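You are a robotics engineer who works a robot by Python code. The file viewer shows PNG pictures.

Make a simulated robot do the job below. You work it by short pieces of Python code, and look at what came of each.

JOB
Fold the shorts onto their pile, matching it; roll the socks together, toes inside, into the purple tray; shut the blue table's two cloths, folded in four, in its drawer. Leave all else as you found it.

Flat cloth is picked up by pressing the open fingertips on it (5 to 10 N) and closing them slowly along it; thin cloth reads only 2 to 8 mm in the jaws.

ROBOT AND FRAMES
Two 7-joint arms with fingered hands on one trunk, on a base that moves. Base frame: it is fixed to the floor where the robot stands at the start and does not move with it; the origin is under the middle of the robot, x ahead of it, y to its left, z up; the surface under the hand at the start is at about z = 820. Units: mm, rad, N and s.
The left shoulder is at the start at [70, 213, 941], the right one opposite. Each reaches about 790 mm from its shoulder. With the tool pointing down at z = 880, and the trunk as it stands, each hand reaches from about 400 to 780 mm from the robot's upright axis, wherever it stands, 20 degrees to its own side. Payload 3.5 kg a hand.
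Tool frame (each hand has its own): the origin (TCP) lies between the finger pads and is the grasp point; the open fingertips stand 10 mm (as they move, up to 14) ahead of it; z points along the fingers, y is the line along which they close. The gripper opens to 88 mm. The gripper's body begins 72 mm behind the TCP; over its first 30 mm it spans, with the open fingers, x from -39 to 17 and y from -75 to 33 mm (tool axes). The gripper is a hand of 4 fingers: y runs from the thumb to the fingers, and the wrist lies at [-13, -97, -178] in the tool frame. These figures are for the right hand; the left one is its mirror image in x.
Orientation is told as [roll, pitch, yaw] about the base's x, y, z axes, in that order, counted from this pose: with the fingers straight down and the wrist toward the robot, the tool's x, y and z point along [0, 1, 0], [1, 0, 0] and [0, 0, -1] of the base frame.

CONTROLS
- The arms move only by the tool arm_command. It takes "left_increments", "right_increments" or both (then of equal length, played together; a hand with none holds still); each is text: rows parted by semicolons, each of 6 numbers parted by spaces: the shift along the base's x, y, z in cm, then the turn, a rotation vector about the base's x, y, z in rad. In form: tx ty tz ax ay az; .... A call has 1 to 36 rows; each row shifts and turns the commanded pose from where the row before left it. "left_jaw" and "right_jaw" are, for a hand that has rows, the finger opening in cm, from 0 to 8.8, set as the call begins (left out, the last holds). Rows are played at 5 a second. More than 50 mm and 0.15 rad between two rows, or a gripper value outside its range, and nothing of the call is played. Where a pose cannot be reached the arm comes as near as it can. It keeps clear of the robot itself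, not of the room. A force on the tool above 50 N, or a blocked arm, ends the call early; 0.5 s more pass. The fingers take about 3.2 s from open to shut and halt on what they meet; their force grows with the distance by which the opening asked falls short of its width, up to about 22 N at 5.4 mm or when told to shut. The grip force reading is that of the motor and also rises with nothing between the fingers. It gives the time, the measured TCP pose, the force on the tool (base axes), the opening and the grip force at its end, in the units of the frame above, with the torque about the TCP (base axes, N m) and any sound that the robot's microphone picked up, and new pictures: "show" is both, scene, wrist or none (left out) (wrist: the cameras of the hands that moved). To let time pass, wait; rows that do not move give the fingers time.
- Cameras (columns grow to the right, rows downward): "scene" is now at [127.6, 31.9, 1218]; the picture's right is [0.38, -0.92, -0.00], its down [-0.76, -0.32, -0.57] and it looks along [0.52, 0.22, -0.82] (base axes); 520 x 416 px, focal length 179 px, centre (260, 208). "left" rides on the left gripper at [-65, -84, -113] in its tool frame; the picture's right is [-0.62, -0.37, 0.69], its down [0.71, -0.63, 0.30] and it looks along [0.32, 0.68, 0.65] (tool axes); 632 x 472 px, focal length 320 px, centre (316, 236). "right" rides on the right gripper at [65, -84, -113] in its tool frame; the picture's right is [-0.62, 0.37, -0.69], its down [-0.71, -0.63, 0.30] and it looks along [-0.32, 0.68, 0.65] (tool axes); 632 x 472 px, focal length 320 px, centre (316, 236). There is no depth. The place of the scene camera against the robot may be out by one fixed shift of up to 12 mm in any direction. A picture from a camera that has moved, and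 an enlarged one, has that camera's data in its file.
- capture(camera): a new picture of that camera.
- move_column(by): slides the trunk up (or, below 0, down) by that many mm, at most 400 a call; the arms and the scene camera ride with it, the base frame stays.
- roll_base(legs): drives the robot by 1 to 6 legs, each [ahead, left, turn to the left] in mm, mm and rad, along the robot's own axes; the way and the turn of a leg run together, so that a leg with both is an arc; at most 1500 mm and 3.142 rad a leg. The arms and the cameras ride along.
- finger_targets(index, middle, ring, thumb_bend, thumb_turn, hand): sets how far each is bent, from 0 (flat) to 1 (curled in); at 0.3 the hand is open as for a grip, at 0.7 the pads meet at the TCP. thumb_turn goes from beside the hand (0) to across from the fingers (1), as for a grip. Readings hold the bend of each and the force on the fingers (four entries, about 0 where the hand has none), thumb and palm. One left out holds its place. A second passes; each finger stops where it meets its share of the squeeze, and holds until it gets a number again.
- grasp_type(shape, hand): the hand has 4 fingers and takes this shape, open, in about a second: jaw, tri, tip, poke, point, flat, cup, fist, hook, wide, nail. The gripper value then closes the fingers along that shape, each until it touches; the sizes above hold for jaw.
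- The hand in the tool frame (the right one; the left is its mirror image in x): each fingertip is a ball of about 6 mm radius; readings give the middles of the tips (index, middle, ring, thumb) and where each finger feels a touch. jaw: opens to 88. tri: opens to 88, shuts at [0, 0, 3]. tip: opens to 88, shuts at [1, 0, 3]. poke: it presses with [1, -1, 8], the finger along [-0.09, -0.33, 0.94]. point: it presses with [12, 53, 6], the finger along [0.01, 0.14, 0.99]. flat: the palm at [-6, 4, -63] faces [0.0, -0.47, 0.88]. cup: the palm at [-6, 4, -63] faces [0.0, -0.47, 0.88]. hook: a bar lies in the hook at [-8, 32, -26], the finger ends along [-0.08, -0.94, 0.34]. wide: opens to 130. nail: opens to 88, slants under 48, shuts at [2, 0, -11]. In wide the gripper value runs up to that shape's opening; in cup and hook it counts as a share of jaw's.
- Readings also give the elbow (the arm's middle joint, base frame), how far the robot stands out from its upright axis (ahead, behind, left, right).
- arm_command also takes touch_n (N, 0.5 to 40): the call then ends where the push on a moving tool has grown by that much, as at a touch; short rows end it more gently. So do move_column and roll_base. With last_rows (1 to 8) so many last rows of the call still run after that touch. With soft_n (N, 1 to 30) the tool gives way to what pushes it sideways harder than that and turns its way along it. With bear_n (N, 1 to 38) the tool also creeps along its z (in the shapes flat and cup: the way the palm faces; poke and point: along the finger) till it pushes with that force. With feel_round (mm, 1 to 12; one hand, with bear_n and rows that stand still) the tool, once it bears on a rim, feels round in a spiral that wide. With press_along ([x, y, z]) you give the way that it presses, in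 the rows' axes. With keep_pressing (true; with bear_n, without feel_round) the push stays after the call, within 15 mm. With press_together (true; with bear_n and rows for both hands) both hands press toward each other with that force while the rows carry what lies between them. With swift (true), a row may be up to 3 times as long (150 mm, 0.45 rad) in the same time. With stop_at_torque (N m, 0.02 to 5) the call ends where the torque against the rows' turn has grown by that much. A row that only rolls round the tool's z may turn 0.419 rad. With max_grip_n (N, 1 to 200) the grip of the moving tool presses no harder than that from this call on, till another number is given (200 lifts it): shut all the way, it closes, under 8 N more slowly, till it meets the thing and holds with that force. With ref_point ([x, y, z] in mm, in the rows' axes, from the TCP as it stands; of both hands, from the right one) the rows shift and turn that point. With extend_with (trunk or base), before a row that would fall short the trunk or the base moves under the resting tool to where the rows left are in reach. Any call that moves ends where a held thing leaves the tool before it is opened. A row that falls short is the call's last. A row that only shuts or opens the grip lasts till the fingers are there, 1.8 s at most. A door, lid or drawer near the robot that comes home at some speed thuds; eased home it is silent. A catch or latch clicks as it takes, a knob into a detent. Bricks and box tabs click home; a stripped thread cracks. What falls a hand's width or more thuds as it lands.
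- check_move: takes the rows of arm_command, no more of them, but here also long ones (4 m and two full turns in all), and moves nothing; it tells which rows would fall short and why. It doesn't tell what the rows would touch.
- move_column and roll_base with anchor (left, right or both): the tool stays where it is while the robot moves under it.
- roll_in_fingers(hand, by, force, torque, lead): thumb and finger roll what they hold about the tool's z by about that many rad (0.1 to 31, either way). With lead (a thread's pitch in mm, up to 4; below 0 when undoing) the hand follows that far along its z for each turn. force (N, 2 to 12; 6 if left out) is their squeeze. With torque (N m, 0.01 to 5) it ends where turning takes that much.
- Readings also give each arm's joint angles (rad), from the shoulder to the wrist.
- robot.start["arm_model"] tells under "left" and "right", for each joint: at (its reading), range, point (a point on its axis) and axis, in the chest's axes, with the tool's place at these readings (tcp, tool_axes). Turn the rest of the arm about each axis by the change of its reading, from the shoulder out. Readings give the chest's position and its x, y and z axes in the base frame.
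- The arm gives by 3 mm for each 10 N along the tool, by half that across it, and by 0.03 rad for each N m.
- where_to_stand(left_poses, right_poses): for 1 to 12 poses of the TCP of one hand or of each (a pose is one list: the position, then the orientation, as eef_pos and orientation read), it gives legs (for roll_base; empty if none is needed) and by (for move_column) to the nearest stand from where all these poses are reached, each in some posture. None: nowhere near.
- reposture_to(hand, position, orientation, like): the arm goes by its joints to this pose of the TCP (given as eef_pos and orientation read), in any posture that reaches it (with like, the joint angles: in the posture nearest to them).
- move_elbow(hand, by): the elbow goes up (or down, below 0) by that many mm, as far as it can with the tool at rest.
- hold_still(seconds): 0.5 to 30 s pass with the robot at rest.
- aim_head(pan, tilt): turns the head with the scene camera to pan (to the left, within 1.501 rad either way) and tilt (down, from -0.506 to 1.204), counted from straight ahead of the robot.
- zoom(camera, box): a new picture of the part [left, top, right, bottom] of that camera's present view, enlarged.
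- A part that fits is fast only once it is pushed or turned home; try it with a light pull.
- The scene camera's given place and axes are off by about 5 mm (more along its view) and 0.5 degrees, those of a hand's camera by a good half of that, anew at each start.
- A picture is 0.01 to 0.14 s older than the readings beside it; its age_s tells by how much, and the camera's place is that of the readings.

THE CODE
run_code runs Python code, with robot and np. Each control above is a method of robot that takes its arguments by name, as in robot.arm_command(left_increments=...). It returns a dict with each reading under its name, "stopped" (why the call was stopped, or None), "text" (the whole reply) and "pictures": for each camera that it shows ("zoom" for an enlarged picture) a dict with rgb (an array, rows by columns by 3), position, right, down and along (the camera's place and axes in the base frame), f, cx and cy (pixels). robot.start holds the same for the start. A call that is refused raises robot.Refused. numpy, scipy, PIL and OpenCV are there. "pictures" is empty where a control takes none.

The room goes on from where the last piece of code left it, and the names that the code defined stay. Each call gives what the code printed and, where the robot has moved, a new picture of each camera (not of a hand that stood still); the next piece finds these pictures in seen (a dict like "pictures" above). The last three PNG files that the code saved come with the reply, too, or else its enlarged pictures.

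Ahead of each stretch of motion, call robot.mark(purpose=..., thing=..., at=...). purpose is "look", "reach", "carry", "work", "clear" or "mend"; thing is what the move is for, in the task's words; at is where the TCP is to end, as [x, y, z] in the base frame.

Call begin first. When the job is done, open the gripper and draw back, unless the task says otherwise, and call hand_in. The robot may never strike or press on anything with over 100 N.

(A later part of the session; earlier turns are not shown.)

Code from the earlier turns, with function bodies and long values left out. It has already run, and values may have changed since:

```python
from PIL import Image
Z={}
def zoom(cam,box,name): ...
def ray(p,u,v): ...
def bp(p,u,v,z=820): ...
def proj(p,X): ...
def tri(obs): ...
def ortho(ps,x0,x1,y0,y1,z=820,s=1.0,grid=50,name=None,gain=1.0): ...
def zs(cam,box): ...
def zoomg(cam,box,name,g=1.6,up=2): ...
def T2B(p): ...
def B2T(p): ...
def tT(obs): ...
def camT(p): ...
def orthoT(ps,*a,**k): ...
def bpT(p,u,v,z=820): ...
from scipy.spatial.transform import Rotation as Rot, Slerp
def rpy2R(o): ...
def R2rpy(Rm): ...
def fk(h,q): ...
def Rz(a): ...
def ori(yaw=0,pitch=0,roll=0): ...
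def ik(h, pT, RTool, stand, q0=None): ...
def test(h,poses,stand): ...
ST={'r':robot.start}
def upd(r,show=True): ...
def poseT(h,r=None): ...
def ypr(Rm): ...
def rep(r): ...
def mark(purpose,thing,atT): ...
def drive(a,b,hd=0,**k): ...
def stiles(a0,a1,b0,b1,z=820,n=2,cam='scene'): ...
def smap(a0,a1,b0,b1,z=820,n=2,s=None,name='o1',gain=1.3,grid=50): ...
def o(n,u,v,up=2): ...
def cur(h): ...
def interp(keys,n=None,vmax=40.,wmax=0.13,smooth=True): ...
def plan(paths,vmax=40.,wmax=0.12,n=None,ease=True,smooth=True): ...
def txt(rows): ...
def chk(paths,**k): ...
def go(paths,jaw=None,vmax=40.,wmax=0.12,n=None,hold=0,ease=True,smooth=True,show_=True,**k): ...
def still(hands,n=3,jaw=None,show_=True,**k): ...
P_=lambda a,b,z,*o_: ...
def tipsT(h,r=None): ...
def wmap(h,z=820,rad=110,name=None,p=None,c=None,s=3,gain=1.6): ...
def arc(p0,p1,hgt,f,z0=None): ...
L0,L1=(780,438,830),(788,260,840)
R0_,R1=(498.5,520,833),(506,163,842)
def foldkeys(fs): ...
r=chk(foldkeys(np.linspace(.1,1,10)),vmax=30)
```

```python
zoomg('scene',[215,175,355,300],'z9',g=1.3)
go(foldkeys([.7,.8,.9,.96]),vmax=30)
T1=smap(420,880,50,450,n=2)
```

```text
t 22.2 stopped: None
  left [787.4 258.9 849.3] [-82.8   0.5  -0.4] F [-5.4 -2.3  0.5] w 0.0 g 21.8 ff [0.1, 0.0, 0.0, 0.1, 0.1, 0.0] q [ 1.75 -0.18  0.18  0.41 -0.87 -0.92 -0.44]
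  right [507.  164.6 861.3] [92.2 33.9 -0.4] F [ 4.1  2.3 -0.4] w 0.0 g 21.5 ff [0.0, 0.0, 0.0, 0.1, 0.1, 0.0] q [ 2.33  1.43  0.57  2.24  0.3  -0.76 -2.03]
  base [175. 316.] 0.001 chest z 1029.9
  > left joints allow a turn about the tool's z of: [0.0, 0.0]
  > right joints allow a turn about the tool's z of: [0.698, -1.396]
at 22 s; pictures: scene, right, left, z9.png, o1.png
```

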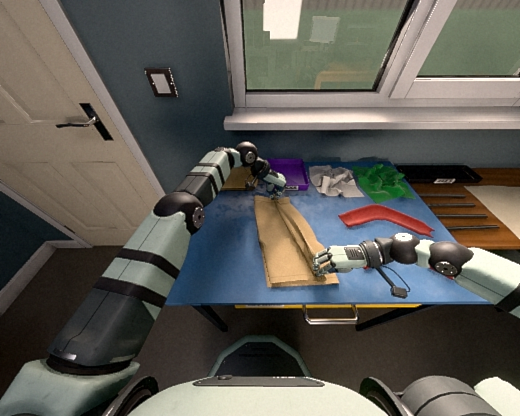

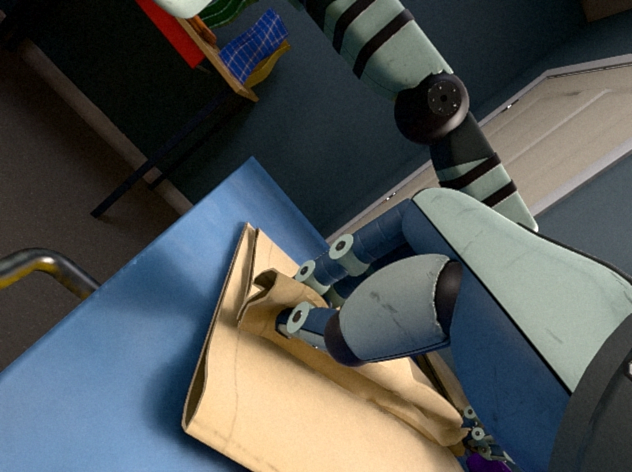

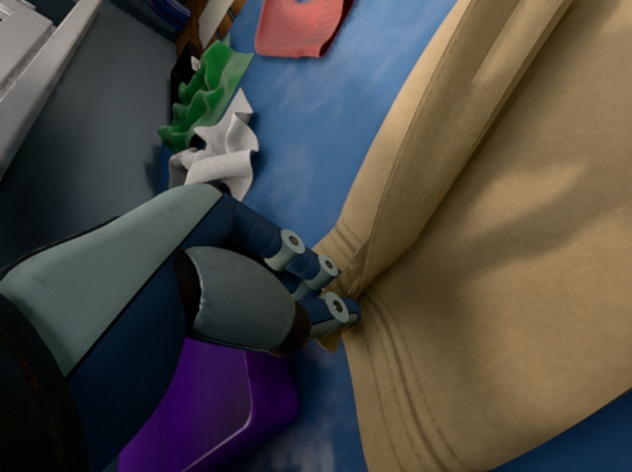

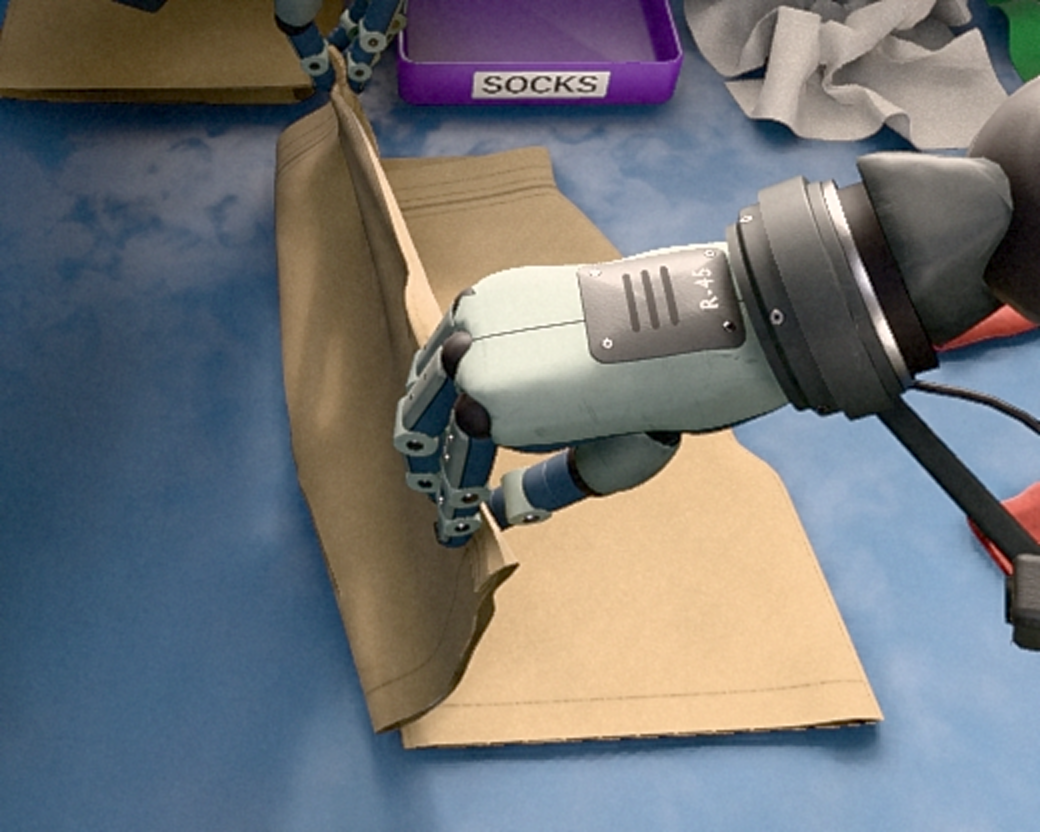

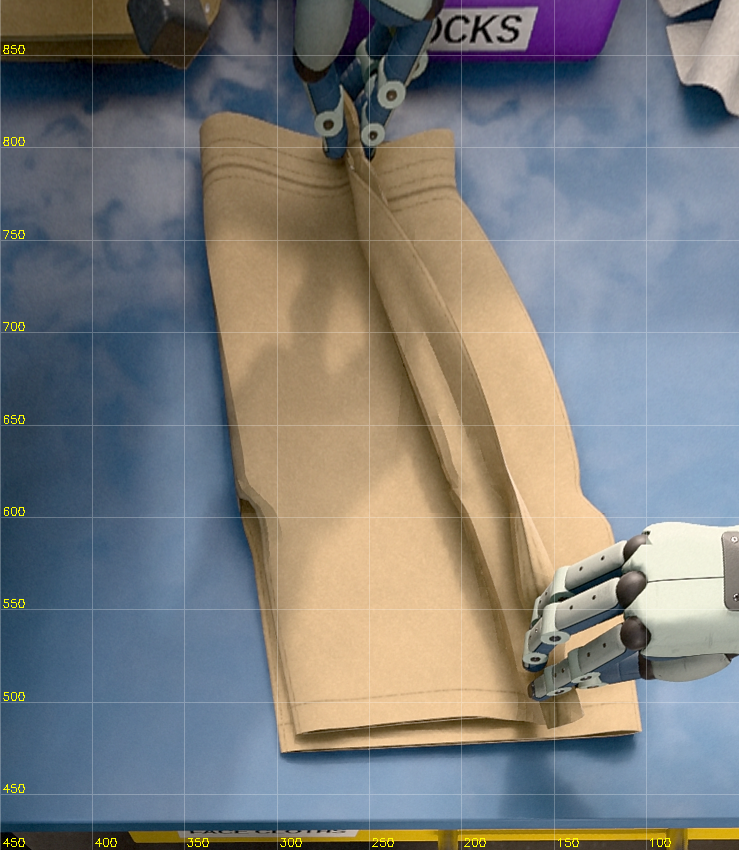

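```python
k1={'left':[P_(779,257,838,-78)],'right':[P_(503,160,840,92,10)]}
k2={'left':k1['left']+[P_(779,200,838,-66,5)],'right':k1['right']+[P_(503,85,838,92,3)]}
r=chk(k2,vmax=15)
go(k1,vmax=10)
```

```text
10 rows: every row is in reach
left fingertips at the last pose, as now bent (base frame): [[741.0, 302.0, 834.0], [753.0, 313.0, 834.0], [763.0, 322.0, 837.0], [738.0, 317.0, 834.0]]
right fingertips at the last pose, as now bent (base frame): [[480.0, 154.0, 835.0], [494.0, 157.0, 833.0], [508.0, 160.0, 837.0], [488.0, 143.0, 834.0]]
t 23.6 stopped: None
  left [779.7 257.5 838.8] [-78.   -0.4   0.6] F [-3.7 -1.6  1.9] w 0.0 g 22.5 ff [0.0, 0.0, 0.0, 0.1, 0.0, 0.1] q [ 1.86 -0.28 -0.17  0.6  -1.02 -0.56 -0.24]
  right [502.6 160.  841.1] [92.  10.3 -0.3] F [3.8 2.4 2.3] w 0.0 g 21.9 ff [0.1, 0.0, 0.0, 0.0, 0.2, 0.0] q [ 2.41  1.24  0.67  2.35  0.57 -0.51 -1.93]
  base [175. 316.] 0.001 chest z 1030.4
  > left joints allow a turn about the tool's z of: [0.0, 0.0]
  > right joints allow a turn about the tool's z of: [0.349, -1.571]
at 24 s; pictures: scene, right, left
```

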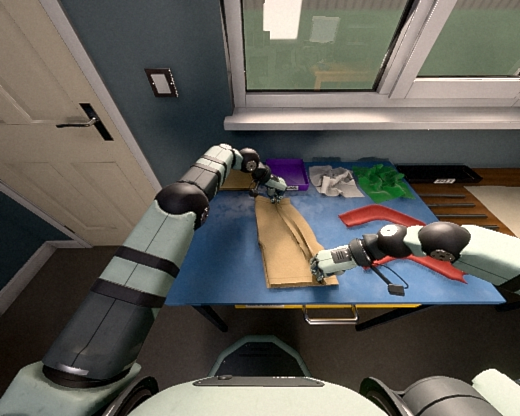

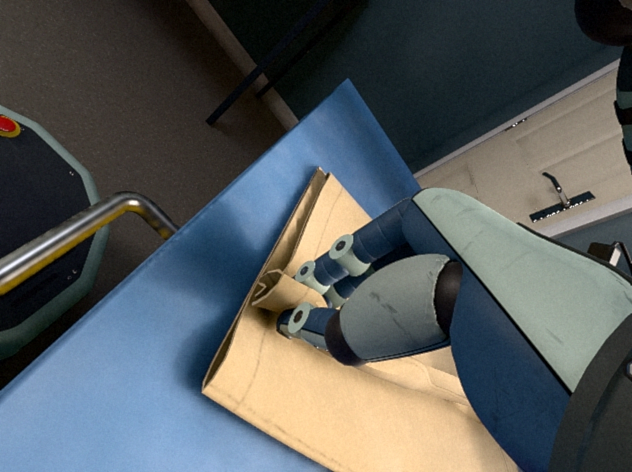

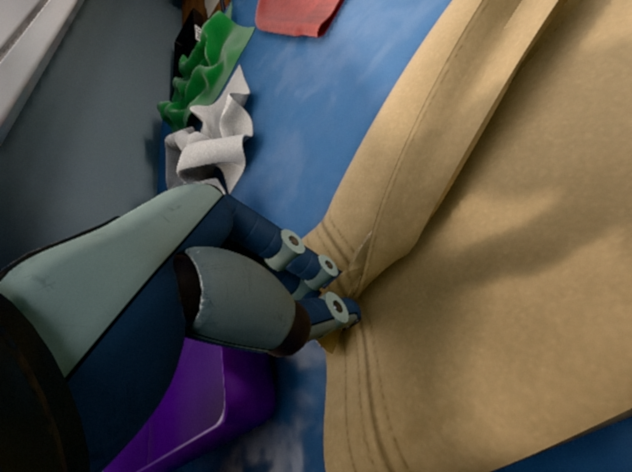

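```python
mark('clear','shorts',(780,235,845))
go({'left':[P_(779,235,845,-74)],'right':[P_(503,136,847,92,3)]},n=10,ease=False,jaw={'left':52,'right':52})
T1=smap(420,880,50,450,n=2)
```

```text
t 26.9 stopped: None
  left [778.8 238.1 844.5] [-73.9   0.3  -0.3] F [-0.1  0.1  0.4] w 51.0 g 0.1 ff [0.0, 0.0, 0.0, 0.1, 0.0, 0.1] q [ 1.9  -0.32 -0.17  0.65 -0.97 -0.52 -0.17]
  right [502.1 136.7 846.1] [91.6  2.5  0.5] F [-0.9  0.2  0. ] w 52.4 g 0.1 ff [0.1, 0.1, 0.1, 0.1, 0.1, 0.1] q [ 2.5   1.2   0.67  2.35  0.7  -0.52 -1.9 ]
  base [175. 316.] 0.001 chest z 1030.3
  > left joints allow a turn about the tool's z of: [0.0, 0.0]
  > right joints allow a turn about the tool's z of: [0.349, -1.222]
at 27 s; pictures: scene, right, left, o1.png
```

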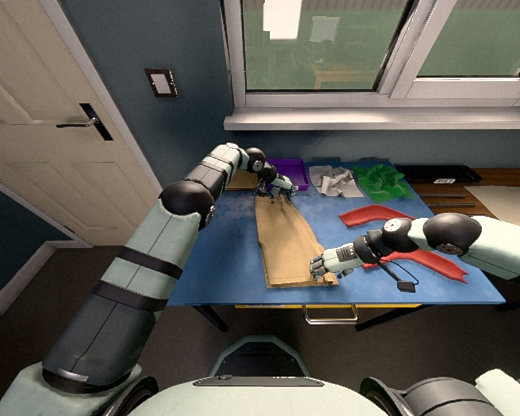

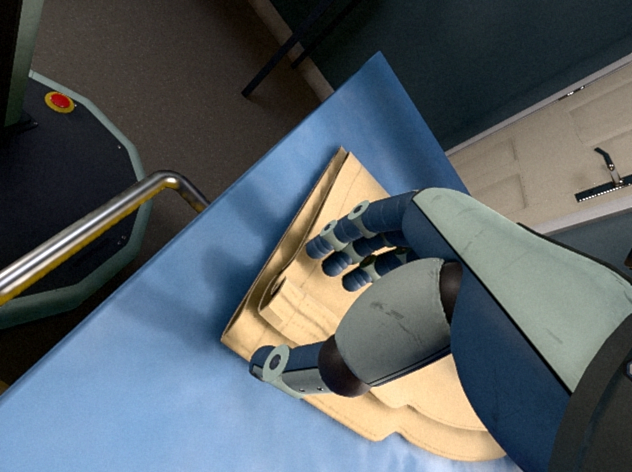

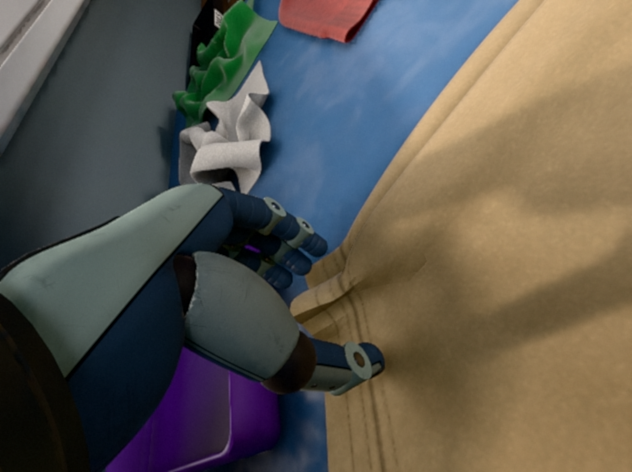

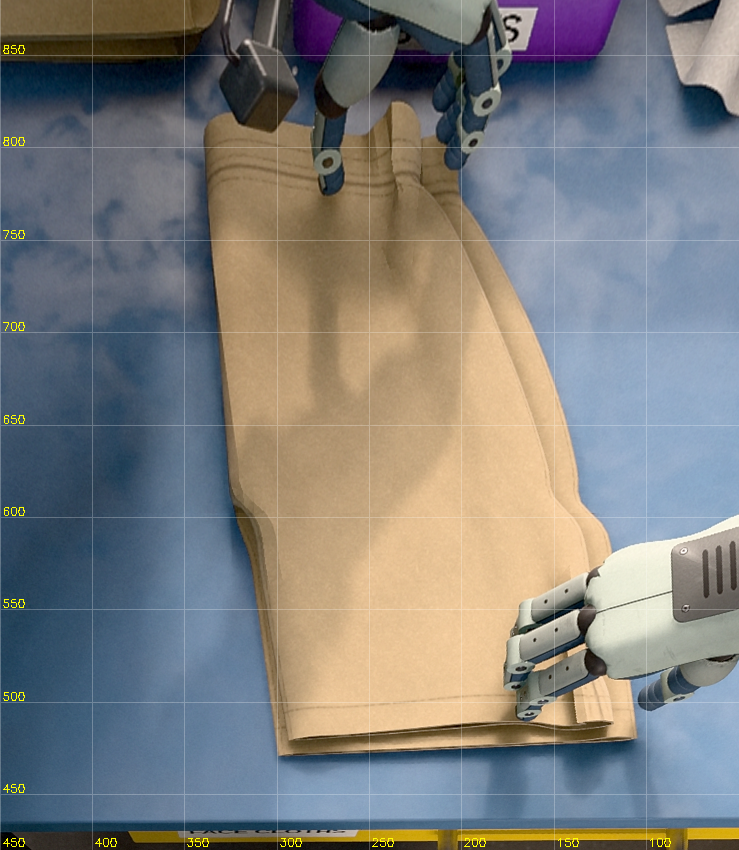

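```python
k={'left':[P_(783,215,841,-70,3),P_(783,188,842,-66,6),P_(750,200,890,-55,5)],'right':[P_(497,110,841,92,0),P_(497,78,841,92,0),P_(530,75,890,70,0)]}
r=chk(k,vmax=15)
if 'every row' in r['text']:
    go(k,vmax=15)
    T1=smap(420,880,50,450,n=2)
```

```text
9 rows: every row is in reach
left fingertips at the last pose, as now bent (base frame): [[733.0, 275.0, 890.0], [744.0, 285.0, 890.0], [754.0, 293.0, 893.0], [693.0, 326.0, 885.0]]
right fingertips at the last pose, as now bent (base frame): [[516.0, 180.0, 886.0], [530.0, 177.0, 887.0], [544.0, 174.0, 890.0], [508.0, 115.0, 888.0]]
t 30.8 stopped: None
  left [749.9 200.  890.1] [-55.1   4.8   0.4] F [-0.1  0.   0.1] w 51.0 g 0.1 ff [0.0, 0.0, 0.1, 0.1, 0.1, 0.1] q [ 2.21 -0.12  0.68  1.3   0.1  -0.34 -0.66]
  right [529.9  74.9 889.8] [70. -0.  0.] F [-0.9 -0.2 -0.4] w 52.5 g 0.0 ff [0.1, 0.0, 0.0, 0.0, 0.1, 0.1] q [ 2.69  1.41  0.78  2.29  1.04 -0.51 -1.72]
  base [175. 316.] 0.001 chest z 1030.3
  > left joints allow a turn about the tool's z of: [0.873, -0.698]
  > right joints allow a turn about the tool's z of: [0.524, -1.222]
at 31 s; pictures: scene, right, left, o1.png
```

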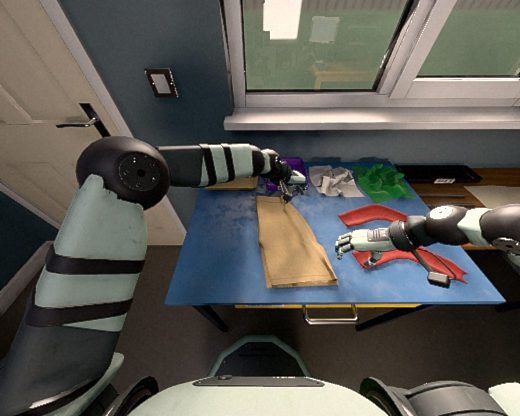

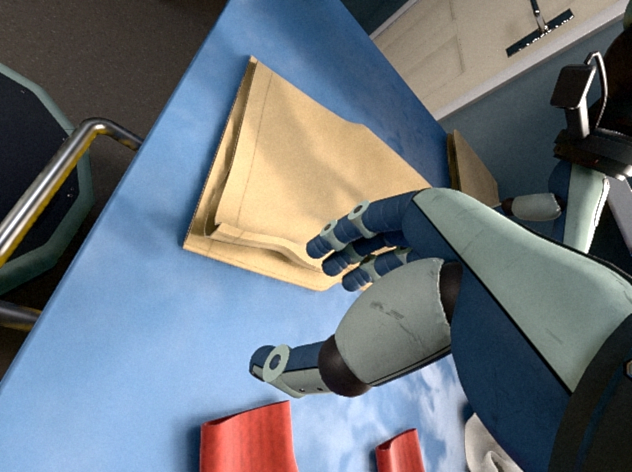

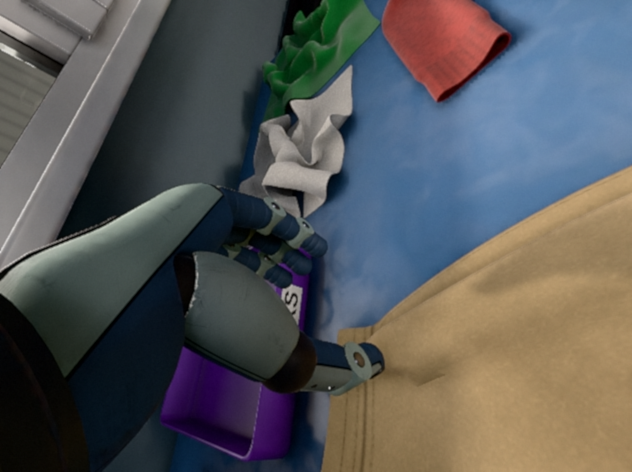

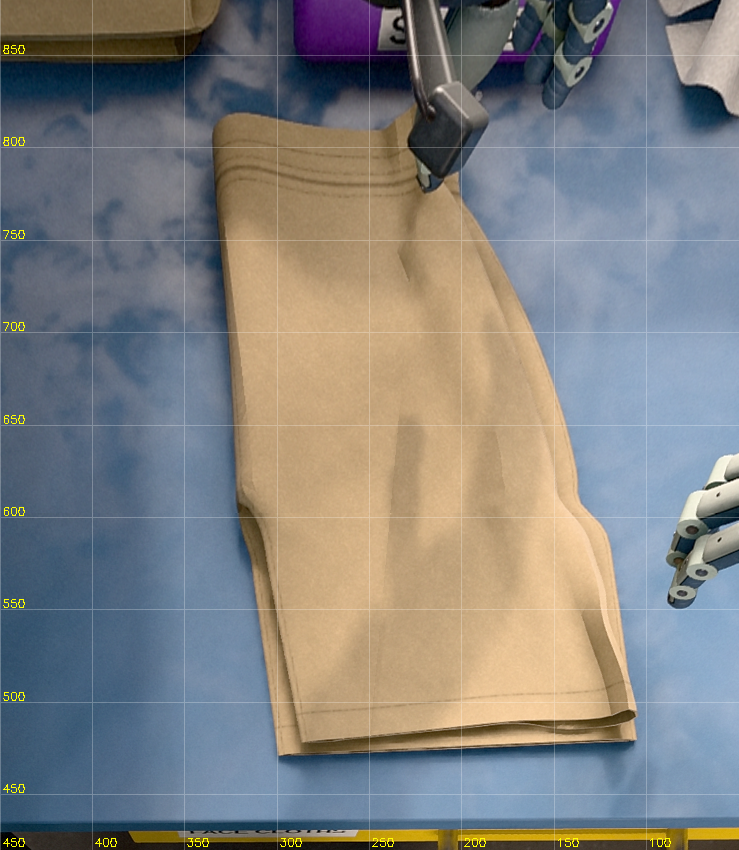

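```python
for sp in (10,18,25,32):
    k={'left':[P_(670,300,890,-35),P_(629,303,840,4-sp)],'right':[P_(600,140,885,45),P_(636,176,840,4+sp)]}
    print(sp); r=chk(k)
```

```text
10
10 rows: every row is in reach
left fingertips at the last pose, as now bent (base frame): [[613.0, 383.0, 837.0], [613.0, 398.0, 837.0], [613.0, 411.0, 840.0], [548.0, 386.0, 838.0]]
right fingertips at the last pose, as now bent (base frame): [[634.0, 279.0, 836.0], [639.0, 266.0, 837.0], [644.0, 253.0, 840.0], [575.0, 250.0, 838.0]]
18
8 rows: every row is in reach
left fingertips at the last pose, as now bent (base frame): [[612.0, 379.0, 837.0], [614.0, 394.0, 837.0], [616.0, 407.0, 840.0], [548.0, 391.0, 838.0]]
right fingertips at the last pose, as now bent (base frame): [[631.0, 283.0, 836.0], [638.0, 271.0, 837.0], [645.0, 259.0, 840.0], [577.0, 246.0, 838.0]]
25
7 rows: every row is in reach
left fingertips at the last pose, as now bent (base frame): [[611.0, 375.0, 837.0], [614.0, 390.0, 837.0], [618.0, 402.0, 840.0], [549.0, 395.0, 838.0]]
right fingertips at the last pose, as now bent (base frame): [[628.0, 286.0, 836.0], [637.0, 275.0, 837.0], [645.0, 263.0, 840.0], [579.0, 243.0, 838.0]]
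32
6 rows: every row is in reach
left fingertips at the last pose, as now bent (base frame): [[609.0, 371.0, 837.0], [615.0, 385.0, 837.0], [620.0, 397.0, 840.0], [550.0, 398.0, 838.0]]
right fingertips at the last pose, as now bent (base frame): [[625.0, 288.0, 836.0], [635.0, 278.0, 837.0], [644.0, 268.0, 840.0], [582.0, 240.0, 838.0]]
at 31 s; pictures: scene
```

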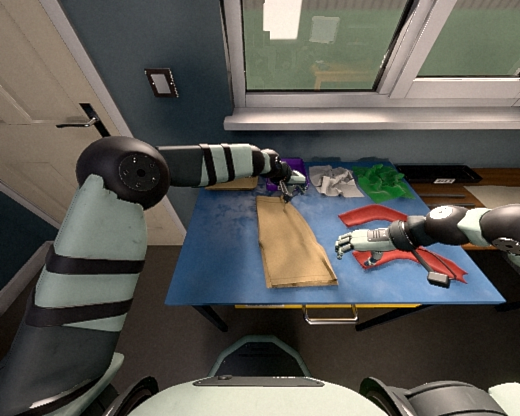

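```python
mark('reach','shorts',(629,302,832))
go({'left':[P_(670,300,890,-35),P_(630,302,843,-20)],'right':[P_(600,140,885,45),P_(637,176,843,28)]},jaw={'left':52,'right':52},vmax=30,show_=False)
still(['left','right'],n=7,bear_n=8)
print(tipsT('left').round(1),tipsT('right').round(1))
Image.fromarray(np.hstack([wmap('left',rad=90,z=823),wmap('right',rad=90,z=823)])).save('w.png')
```

```text
t 34.8 stopped: None
  left [630.1 301.9 830.8] [-20.2   0.6  -0.2] F [-0.8  1.2  8.3] w 52.6 g 0.0 ff [0.1, 0.1, 0.0, 0.0, 0.0, 0.1] q [ 2.46 -0.08  0.72  2.07  0.48  0.21  0.08]
  right [637.5 177.5 835.4] [28.   0.5 -0.3] F [-1.6 -1.   9. ] w 51.4 g 0.0 ff [0.0, 0.0, 0.0, 0.0, 0.1, 0.0] q [ 2.27  0.77  0.85  2.22  0.7   0.24 -0.72]
  base [175. 316.] 0.001 chest z 1030.2
  > left joints allow a turn about the tool's z of: [3.316, -0.349]
  > right joints allow a turn about the tool's z of: [1.222, -3.142]
[[658.5 286.3 828. ]
 [662.2 299.4 828.2]
 [669.2 312.5 831. ]
 [599.3 313.5 827.1]] [[662.8 196.5 832.6]
 [669.  183.  832.9]
 [677.3 172.7 835.4]
 [608.4 162.9 832.1]]
at 35 s; pictures: scene, right, left, w.png
```

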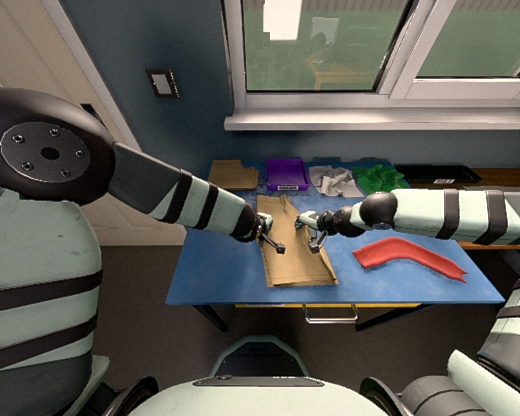

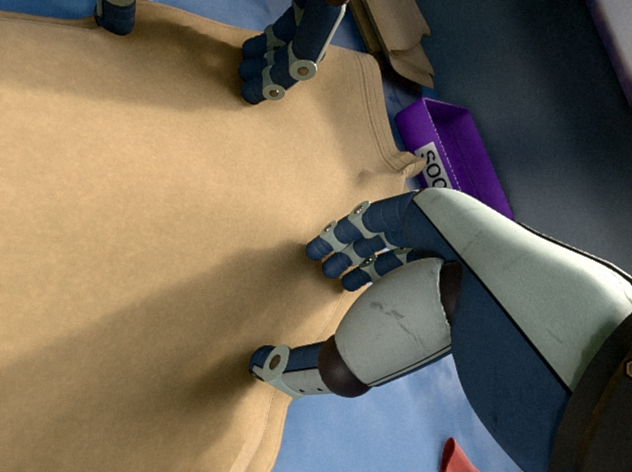

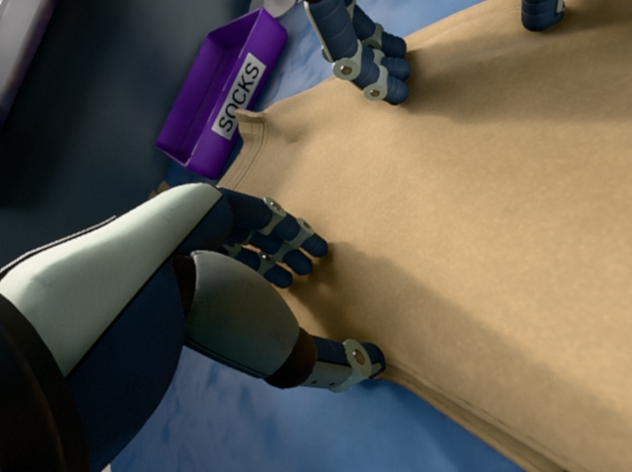

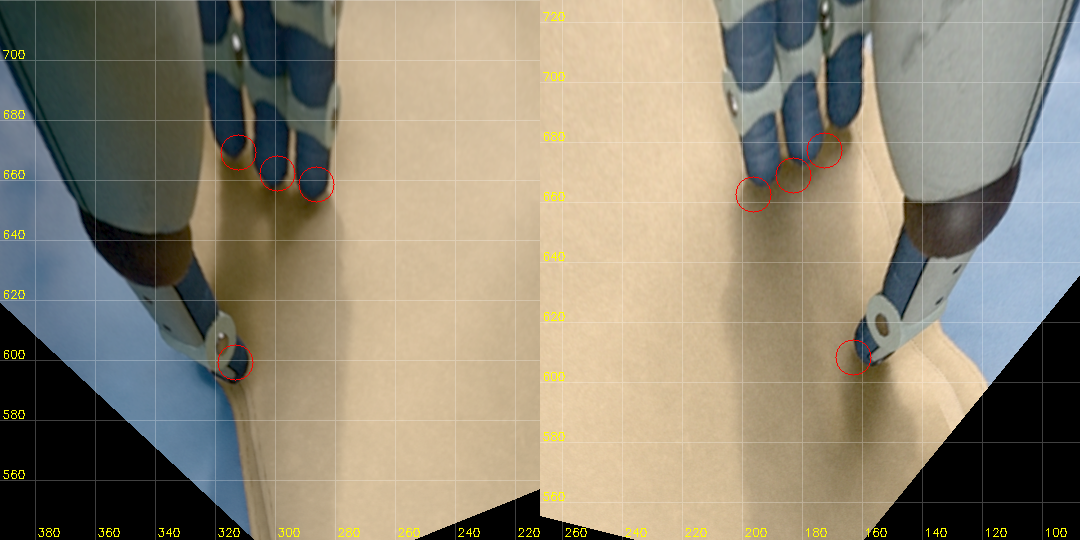

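```python
r=still(['left','right'],n=11,bear_n=8,jaw={'left':0,'right':0})
zoomg('scene',[225,180,360,295],'z9',g=1.3)
```

```text
t 39.5 stopped: None
  left [630.1 298.9 831.7] [-20.1   0.4  -0.5] F [-0.2 -5.   8.2] w 3.9 g 22.2 ff [0.0, 0.0, 0.0, 0.0, 0.0, 0.0] q [ 2.46 -0.08  0.72  2.07  0.47  0.2   0.09]
  right [638.3 178.2 836.5] [28.   0.4 -0.1] F [0.7 2.8 8. ] w 0.4 g 21.8 ff [0.0, 0.1, 0.0, 0.0, 0.0, 0.1] q [ 2.27  0.77  0.85  2.22  0.7   0.23 -0.72]
  base [175. 316.] 0.001 chest z 1030.1
  > left joints allow a turn about the tool's z of: [3.316, -0.349]
  > right joints allow a turn about the tool's z of: [1.222, -3.142]
at 40 s; pictures: scene, right, left, z9.png
```

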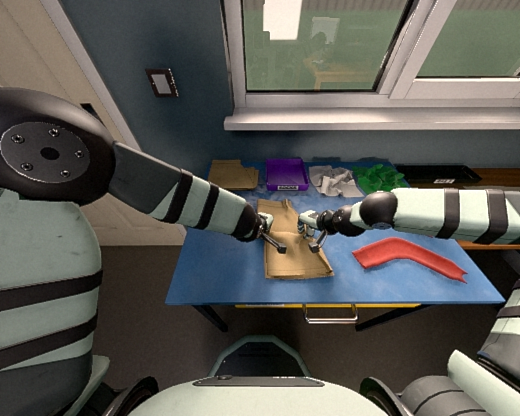

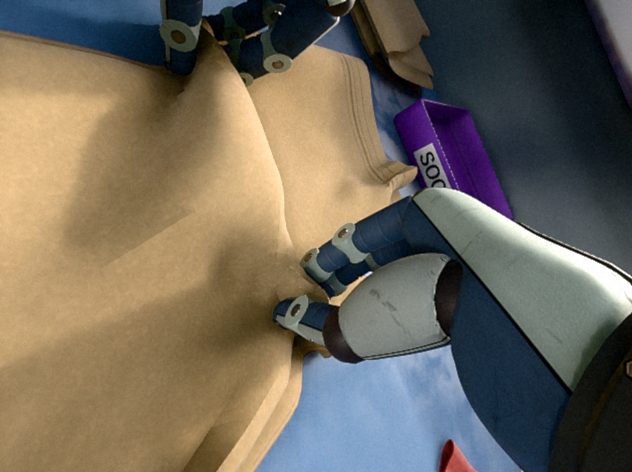

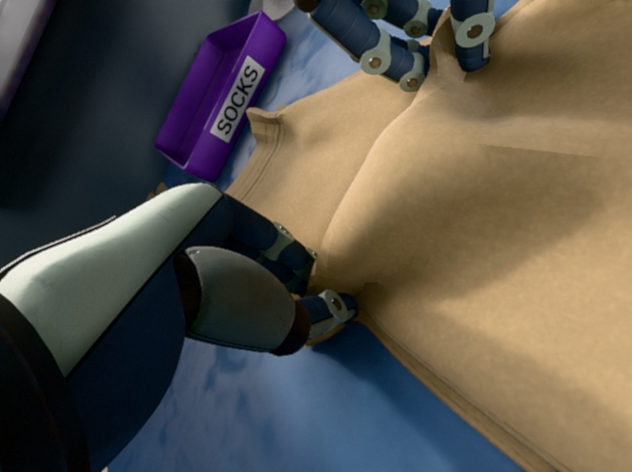

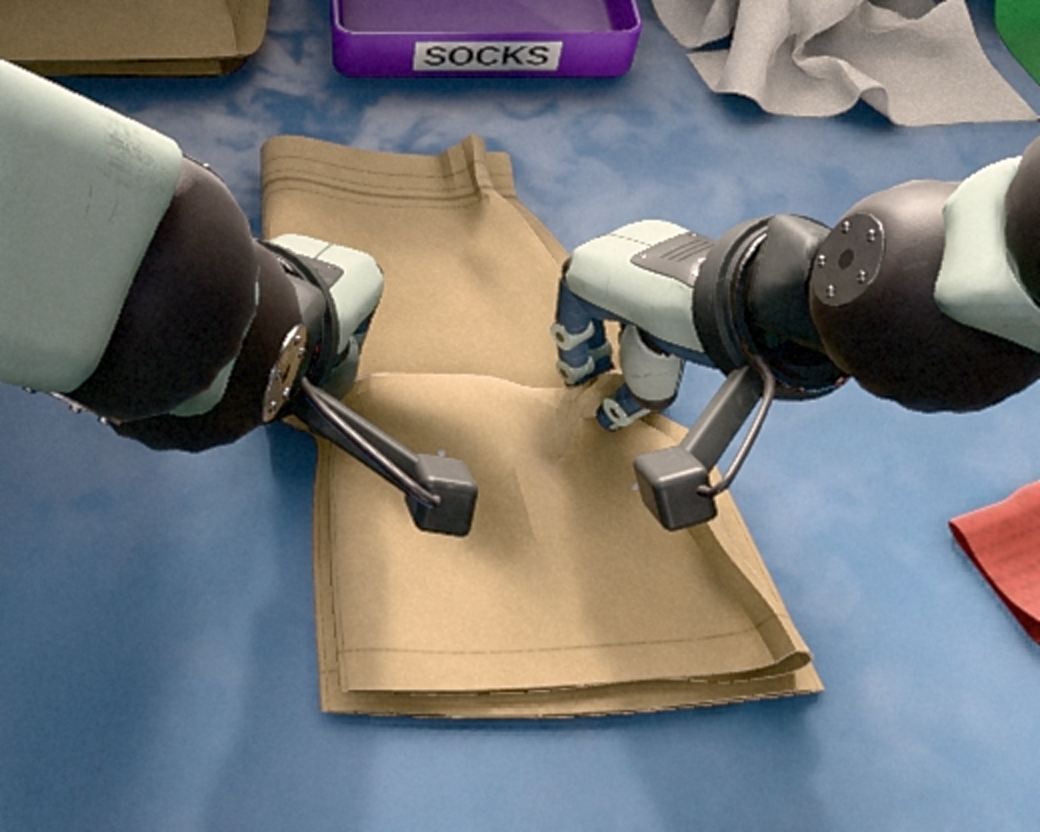

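```python
def Rb(t): return Rot.from_euler('y',-np.radians(t)).as_matrix()
def Q_(a,b,z,yaw,tilt): return (np.array([a,b,z],float),Rb(tilt)@ori(yaw))
mark('carry','shorts',(860,505,860))
go({'left':[Q_(634,298,915,-20,0)],'right':[Q_(640,180,918,28,0)]},vmax=20)
zoomg('scene',[225,175,360,290],'z9',g=1.3)
```

```text
t 41.0 stopped: None
  left [633.8 300.7 910.6] [-20.1  -0.3  -0. ] F [-0.1 -2.9 -0.6] w 3.5 g 22.6 ff [0.1, 0.0, 0.0, 0.0, 0.0, 0.0] q [ 2.65  0.    0.78  2.03  0.49 -0.05  0.05]
  right [639.1 178.9 913.4] [28.1 -0.5  0.2] F [-0.3  3.2 -0.4] w 0.3 g 22.2 ff [0.0, 0.0, 0.0, 0.0, 0.0, 0.0] q [ 2.47  0.76  0.91  2.18  0.81 -0.02 -0.65]
  base [175. 316.] 0.001 chest z 1030.0
  > left joints allow a turn about the tool's z of: [3.491, -0.698]
  > right joints allow a turn about the tool's z of: [1.222, -3.142]
at 41 s; pictures: scene, right, left, z9.png
```

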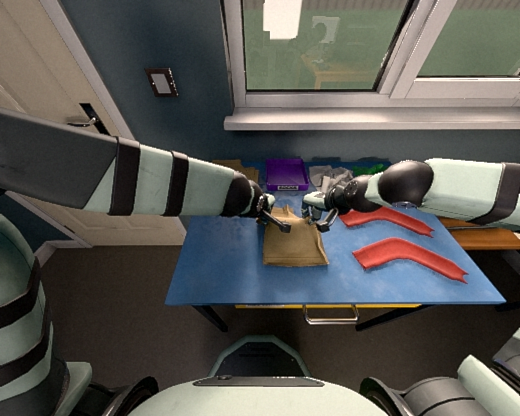

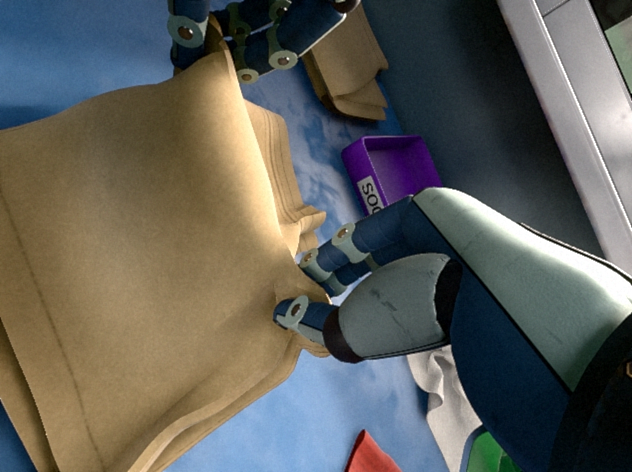

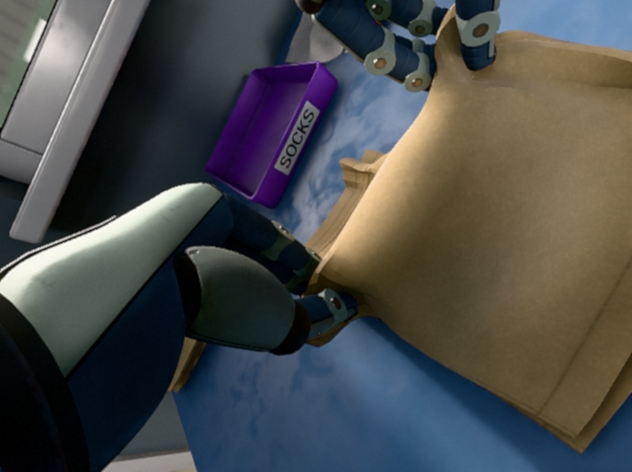

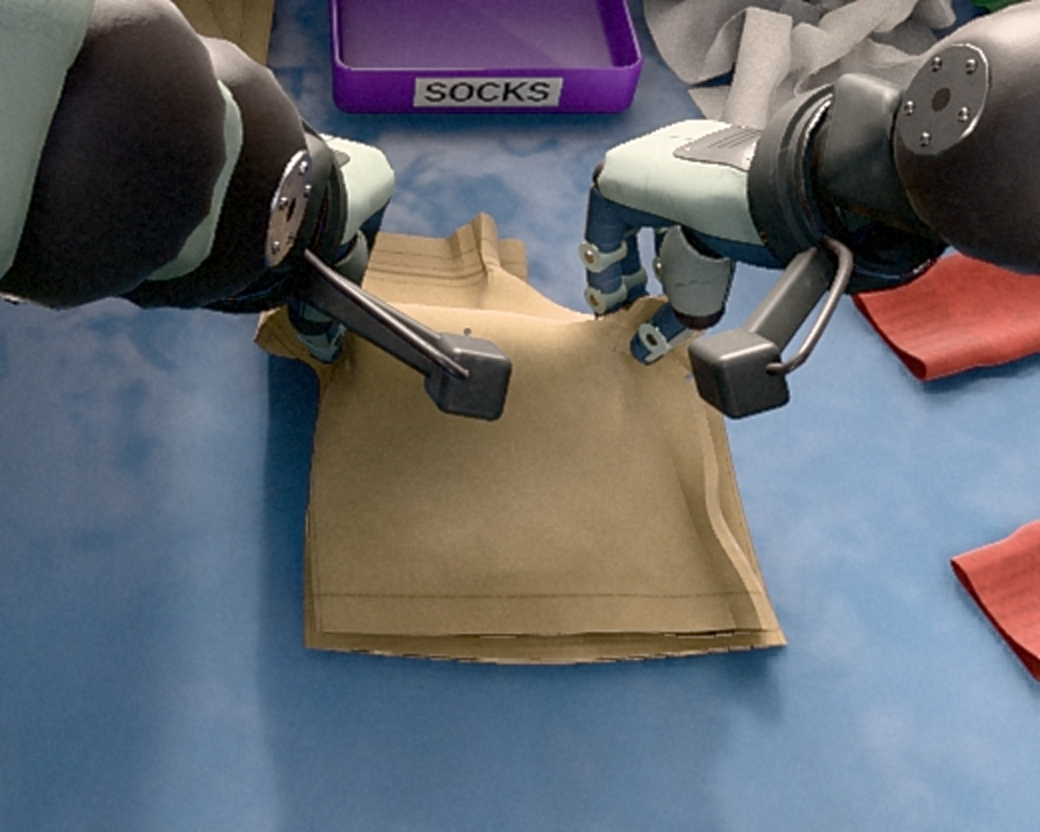

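```python
for stand in [(175,316,0,1030),(195,420,0,1030)]:
  print(stand)
  for h,b,yw in(('left',515,-24),('right',397,24)):
    q=np.array(ST['r'][h+'_joint angles'])
    for a,z,t in((800,1020,35),(975,1000,45),(930,960,55),(860,862,60)):
        p,Rm=Q_(a,b,z,yw,t); q,ep,er,mg,pts=ik(h,p,Rm,stand,q); print(h,a,z,t,round(ep,1),round(mg,2),q.round(2),pts[3].round(),pts[5].round())
go({'left':[Q_(640,300,975,-22,10),Q_(690,380,1025,-24,35)],'right':[Q_(643,181,978,26,10),Q_(690,261,1028,24,35)]},vmax=30)
zoomg('scene',[180,120,340,270],'z9',g=1.3)
```

```text
(175, 316, 0, 1030)
left 800 1020 35 0.0 0.36 [ 2.6   0.65  0.48  1.86  0.18  0.27 -0.96] [ 389.  695. 1227.] [ 630.  566. 1118.]
left 975 1000 45 0.0 0.76 [ 2.02  0.36  0.58  0.95 -0.11  0.08 -1.02] [ 507.  617. 1131.] [ 790.  566. 1067.]
left 930 960 55 0.0 0.95 [ 1.98  0.55  0.63  1.33 -0.36  0.45 -1.34] [ 491.  669. 1113.] [736. 566. 994.]
left 860 862 60 0.0 0.64 [ 1.66  0.71  0.71  1.54 -0.82  0.59 -1.87] [ 480.  706. 1031.] [664. 566. 879.]
right 800 1020 35 0.0 0.36 [ 2.31 -0.04  1.02  1.46  0.73  0.38 -0.5 ] [ 469.  139. 1219.] [ 630.  346. 1118.]
right 975 1000 45 7.5 0.06 [ 1.56 -0.34  2.37  0.2   0.04  0.37 -2.65] [ 514.  221. 1047.] [ 783.  342. 1063.]
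right 930 960 55 0.0 0.41 [ 1.51  0.01  1.52  0.93 -0.08  0.68 -1.93] [ 537.  129. 1010.] [737. 346. 994.]
right 860 862 60 0.0 0.41 [ 1.59  0.    0.89  1.23 -0.4   1.04 -1.61] [ 538.  124. 1018.] [664. 346. 879.]
(195, 420, 0, 1030)
left 800 1020 35 0.0 0.4 [ 2.57  0.41  0.66  1.92  0.38  0.42 -0.66] [ 432.  733. 1252.] [ 630.  566. 1118.]
left 975 1000 45 0.0 0.61 [ 2.08  0.2   0.64  1.09  0.06  0.28 -0.93] [ 530.  675. 1152.] [ 790.  566. 1067.]
left 930 960 55 0.0 0.76 [ 2.02  0.36  0.66  1.44 -0.2   0.69 -1.22] [ 527.  719. 1133.] [736. 566. 994.]
left 860 862 60 0.0 0.57 [ 1.73  0.42  0.59  1.62 -0.89  0.93 -1.85] [ 539.  738. 1052.] [664. 566. 879.]
right 800 1020 35 0.0 0.58 [ 2.39  0.31  0.98  1.81  0.66  0.48 -0.6 ] [ 471.  139. 1230.] [ 630.  346. 1118.]
right 975 1000 45 0.0 0.45 [ 2.01  0.05  0.76  0.97  0.19  0.3  -0.91] [ 539.  211. 1138.] [ 790.  346. 1067.]
right 930 960 55 0.0 0.58 [ 1.98  0.18  0.75  1.35 -0.03  0.75 -1.11] [ 540.  172. 1129.] [737. 346. 994.]
right 860 862 60 0.0 0.41 [ 1.94  0.01  0.38  1.59 -0.38  1.2  -1.07] [ 548.  214. 1111.] [664. 346. 879.]
t 42.9 stopped: None
  left [ 690.1  381.8 1025.1] [-28.1  31.5  15.8] F [-0.1 -1.5 -0.4] w 2.7 g 22.0 ff [0.0, 0.0, 0.0, 0.0, 0.0, 0.1] q [ 2.71  0.39  0.87  2.25  0.72  0.52 -0.31]
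  right [ 689.3  261.6 1027.9] [ 28.4  31.5 -16.1] F [-0.8  1.4 -0.8] w 0.1 g 21.8 ff [0.0, 0.0, 0.1, 0.1, 0.0, 0.0] q [ 2.58  0.46  1.05  2.23  0.9   0.53 -0.34]
  base [175. 316.] 0.001 chest z 1030.1
  > left joints allow a turn about the tool's z of: [2.967, -1.222]
  > right joints allow a turn about the tool's z of: [1.222, -2.967]
at 43 s; pictures: scene, right, left, z9.png
```

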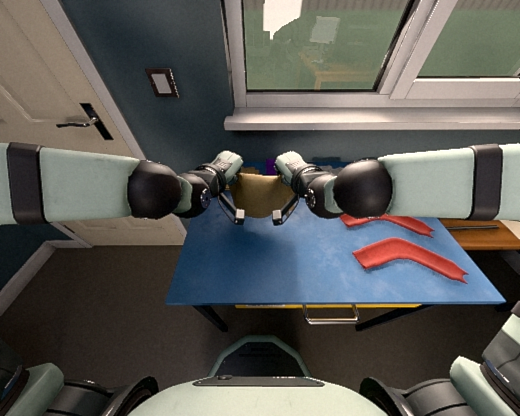

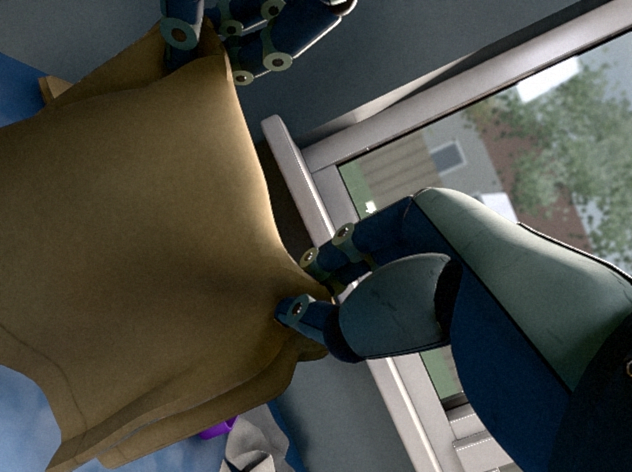

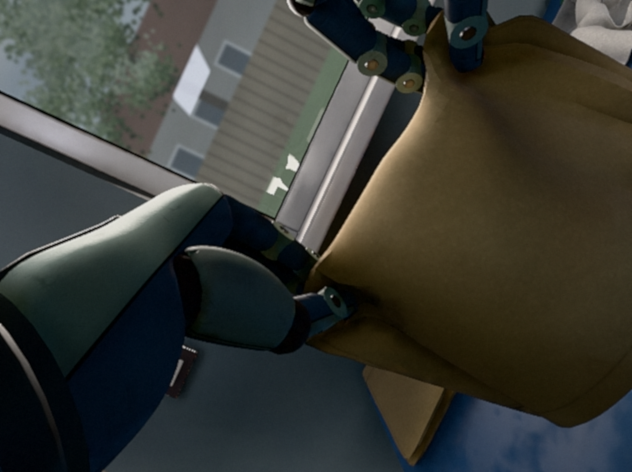

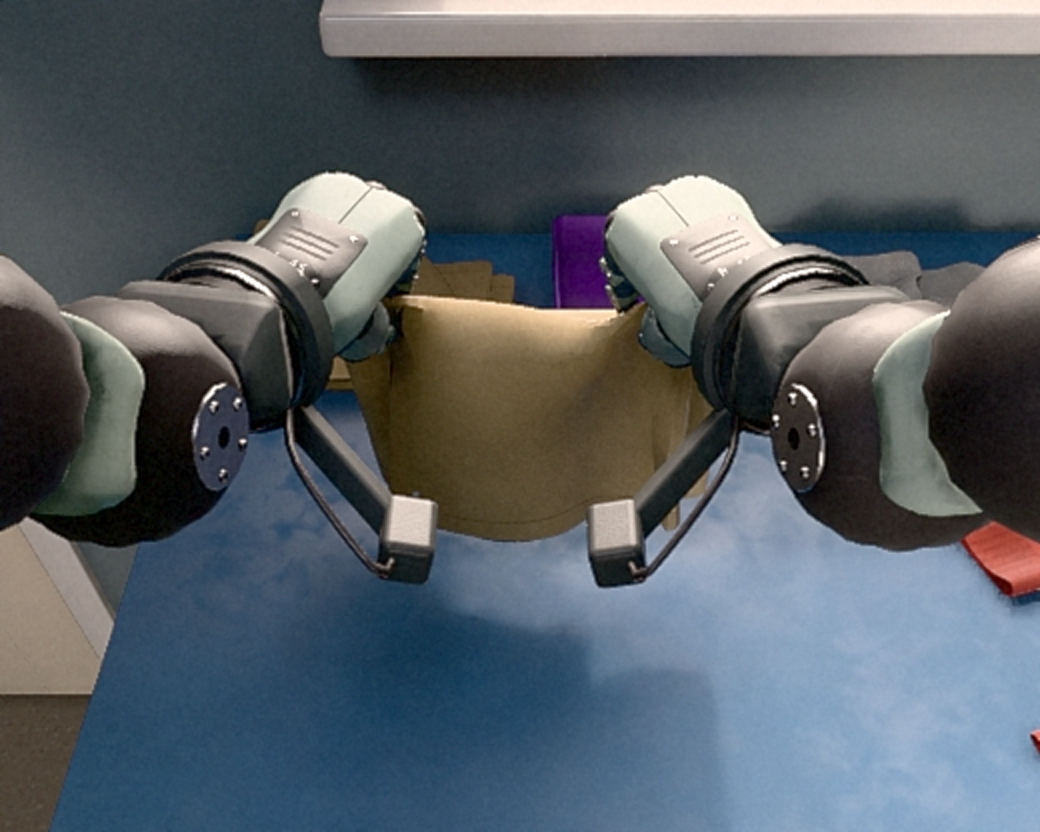

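```python
def onsphere(p,u,v,c,rad):
    o_,d=ray(p,u,v); o_=B2T(o_); d=B2T(d); d/=np.linalg.norm(d); m=o_-c
    bq=m@d; D=bq*bq-(m@m-rad*rad)
    if D<0: return ('miss',(o_-bq*d).round())
    return [(o_+t*d).round() for t in(-bq-np.sqrt(D),-bq+np.sqrt(D))]
cl=poseT('left')[0];cr=poseT('right')[0]
print('hem mid',onsphere(Z['z9'],260,270,(cl+cr)/2,128))
print('waist corner',onsphere(seen['left'],414,466,cl,160),tT([(seen['left'],414,466),(seen['right'],40,80)]))
print('hem inner',onsphere(seen['left'],575,425,cl,128))
print('hem outer',tT([(seen['right'],105,467),(Z['z9'],705/2,490/2)]),tT([(seen['right'],50,470),(Z['z9'],672/2,528/2)]))
print('sill',tT([(seen['right'],268,118),(Z['z9'],322/2,52/2)]))
```

```text
hem mid [array([ 563.,  318., 1006.]), array([640., 318., 909.])]
waist corner [array([ 537.,  354., 1062.]), array([744., 477., 909.])] (array([836.2, 530.3, 844.9]), [array([-3.1, -2.7]), array([-4.4,  0.1])])
hem inner [array([ 564.,  362., 1031.]), array([672., 389., 899.])]
hem outer (array([713.9, 206.8, 866.2]), [array([-3.1,  2.7]), array([-0.2, -1.4])]) (array([694.2, 226.4, 855.4]), [array([-6.7,  2.6]), array([ 0.7, -2.2])])
sill (array([ 947.9,  442.6, 1024.9]), [array([-2.2, -2.1]), array([ 2.3, -1.6])])
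at 43 s; pictures: none, as the robot has not moved
```

```python
drive(197,420)
k={'left':[Q_(870,512,1030,-21,72)],'right':[Q_(870,394,1033,21,72)]}
k2={'left':k['left']+[Q_(975,512,990,-21,75),Q_(940,512,930,-21,65),Q_(862,512,862,-21,42)],'right':k['right']+[Q_(975,394,993,21,75),Q_(940,394,933,21,65),Q_(862,394,865,21,42)]}
r=chk(k2)
if 'every row' in r['text']:
    go(k,vmax=30)
    zoomg('scene',[170,100,330,250],'z9',g=1.4)
```

```text
t 46.5 stopped: None
  left [ 712.2  484.4 1024.9] [-28.1  31.4  15.6] F [-0.4 -1.  -0.5] w 2.7 g 21.9 ff [0.1, 0.0, 0.1, 0.0, 0.1, 0.1] q [ 2.71  0.39  0.87  2.25  0.72  0.51 -0.31]
  right [ 711.7  364.6 1027.8] [ 28.4  31.4 -16.1] F [-0.3  1.2 -1. ] w 0.1 g 21.6 ff [0.0, 0.0, 0.0, 0.1, 0.1, 0.0] q [ 2.58  0.46  1.05  2.23  0.9   0.53 -0.34]
  base [198. 420.] -0.003 chest z 1030.0
15 rows: every row is in reach
left fingertips at the last pose, as now bent (base frame): [[793.0, 621.0, 866.0], [792.0, 632.0, 867.0], [789.0, 646.0, 868.0], [779.0, 624.0, 856.0]]
right fingertips at the last pose, as now bent (base frame): [[804.0, 517.0, 865.0], [809.0, 504.0, 868.0], [810.0, 487.0, 870.0], [795.0, 505.0, 858.0]]
t 49.5 stopped: None
  left [ 870.   509.8 1030.1] [-50.9  62.6  47.6] F [ 0.  -0.4 -0.6] w 2.5 g 22.7 ff [0.0, 0.0, 0.1, 0.1, 0.1, 0.0] q [ 2.33  0.09  0.21  1.78 -0.59  1.2  -1.09]
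  right [ 869.7  391.9 1032.8] [ 50.9  62.4 -47.5] F [-0.5  0.5 -0.7] w 0.1 g 22.2 ff [0.0, 0.0, 0.0, 0.0, 0.1, 0.1] q [ 2.31  0.04  0.45  1.73 -0.15  1.22 -0.87]
  base [198. 420.] -0.003 chest z 1030.0
  > left joints allow a turn about the tool's z of: [1.047, -3.665]
  > right joints allow a turn about the tool's z of: [3.491, -0.524]
at 50 s; pictures: scene, right, left, z9.png
```

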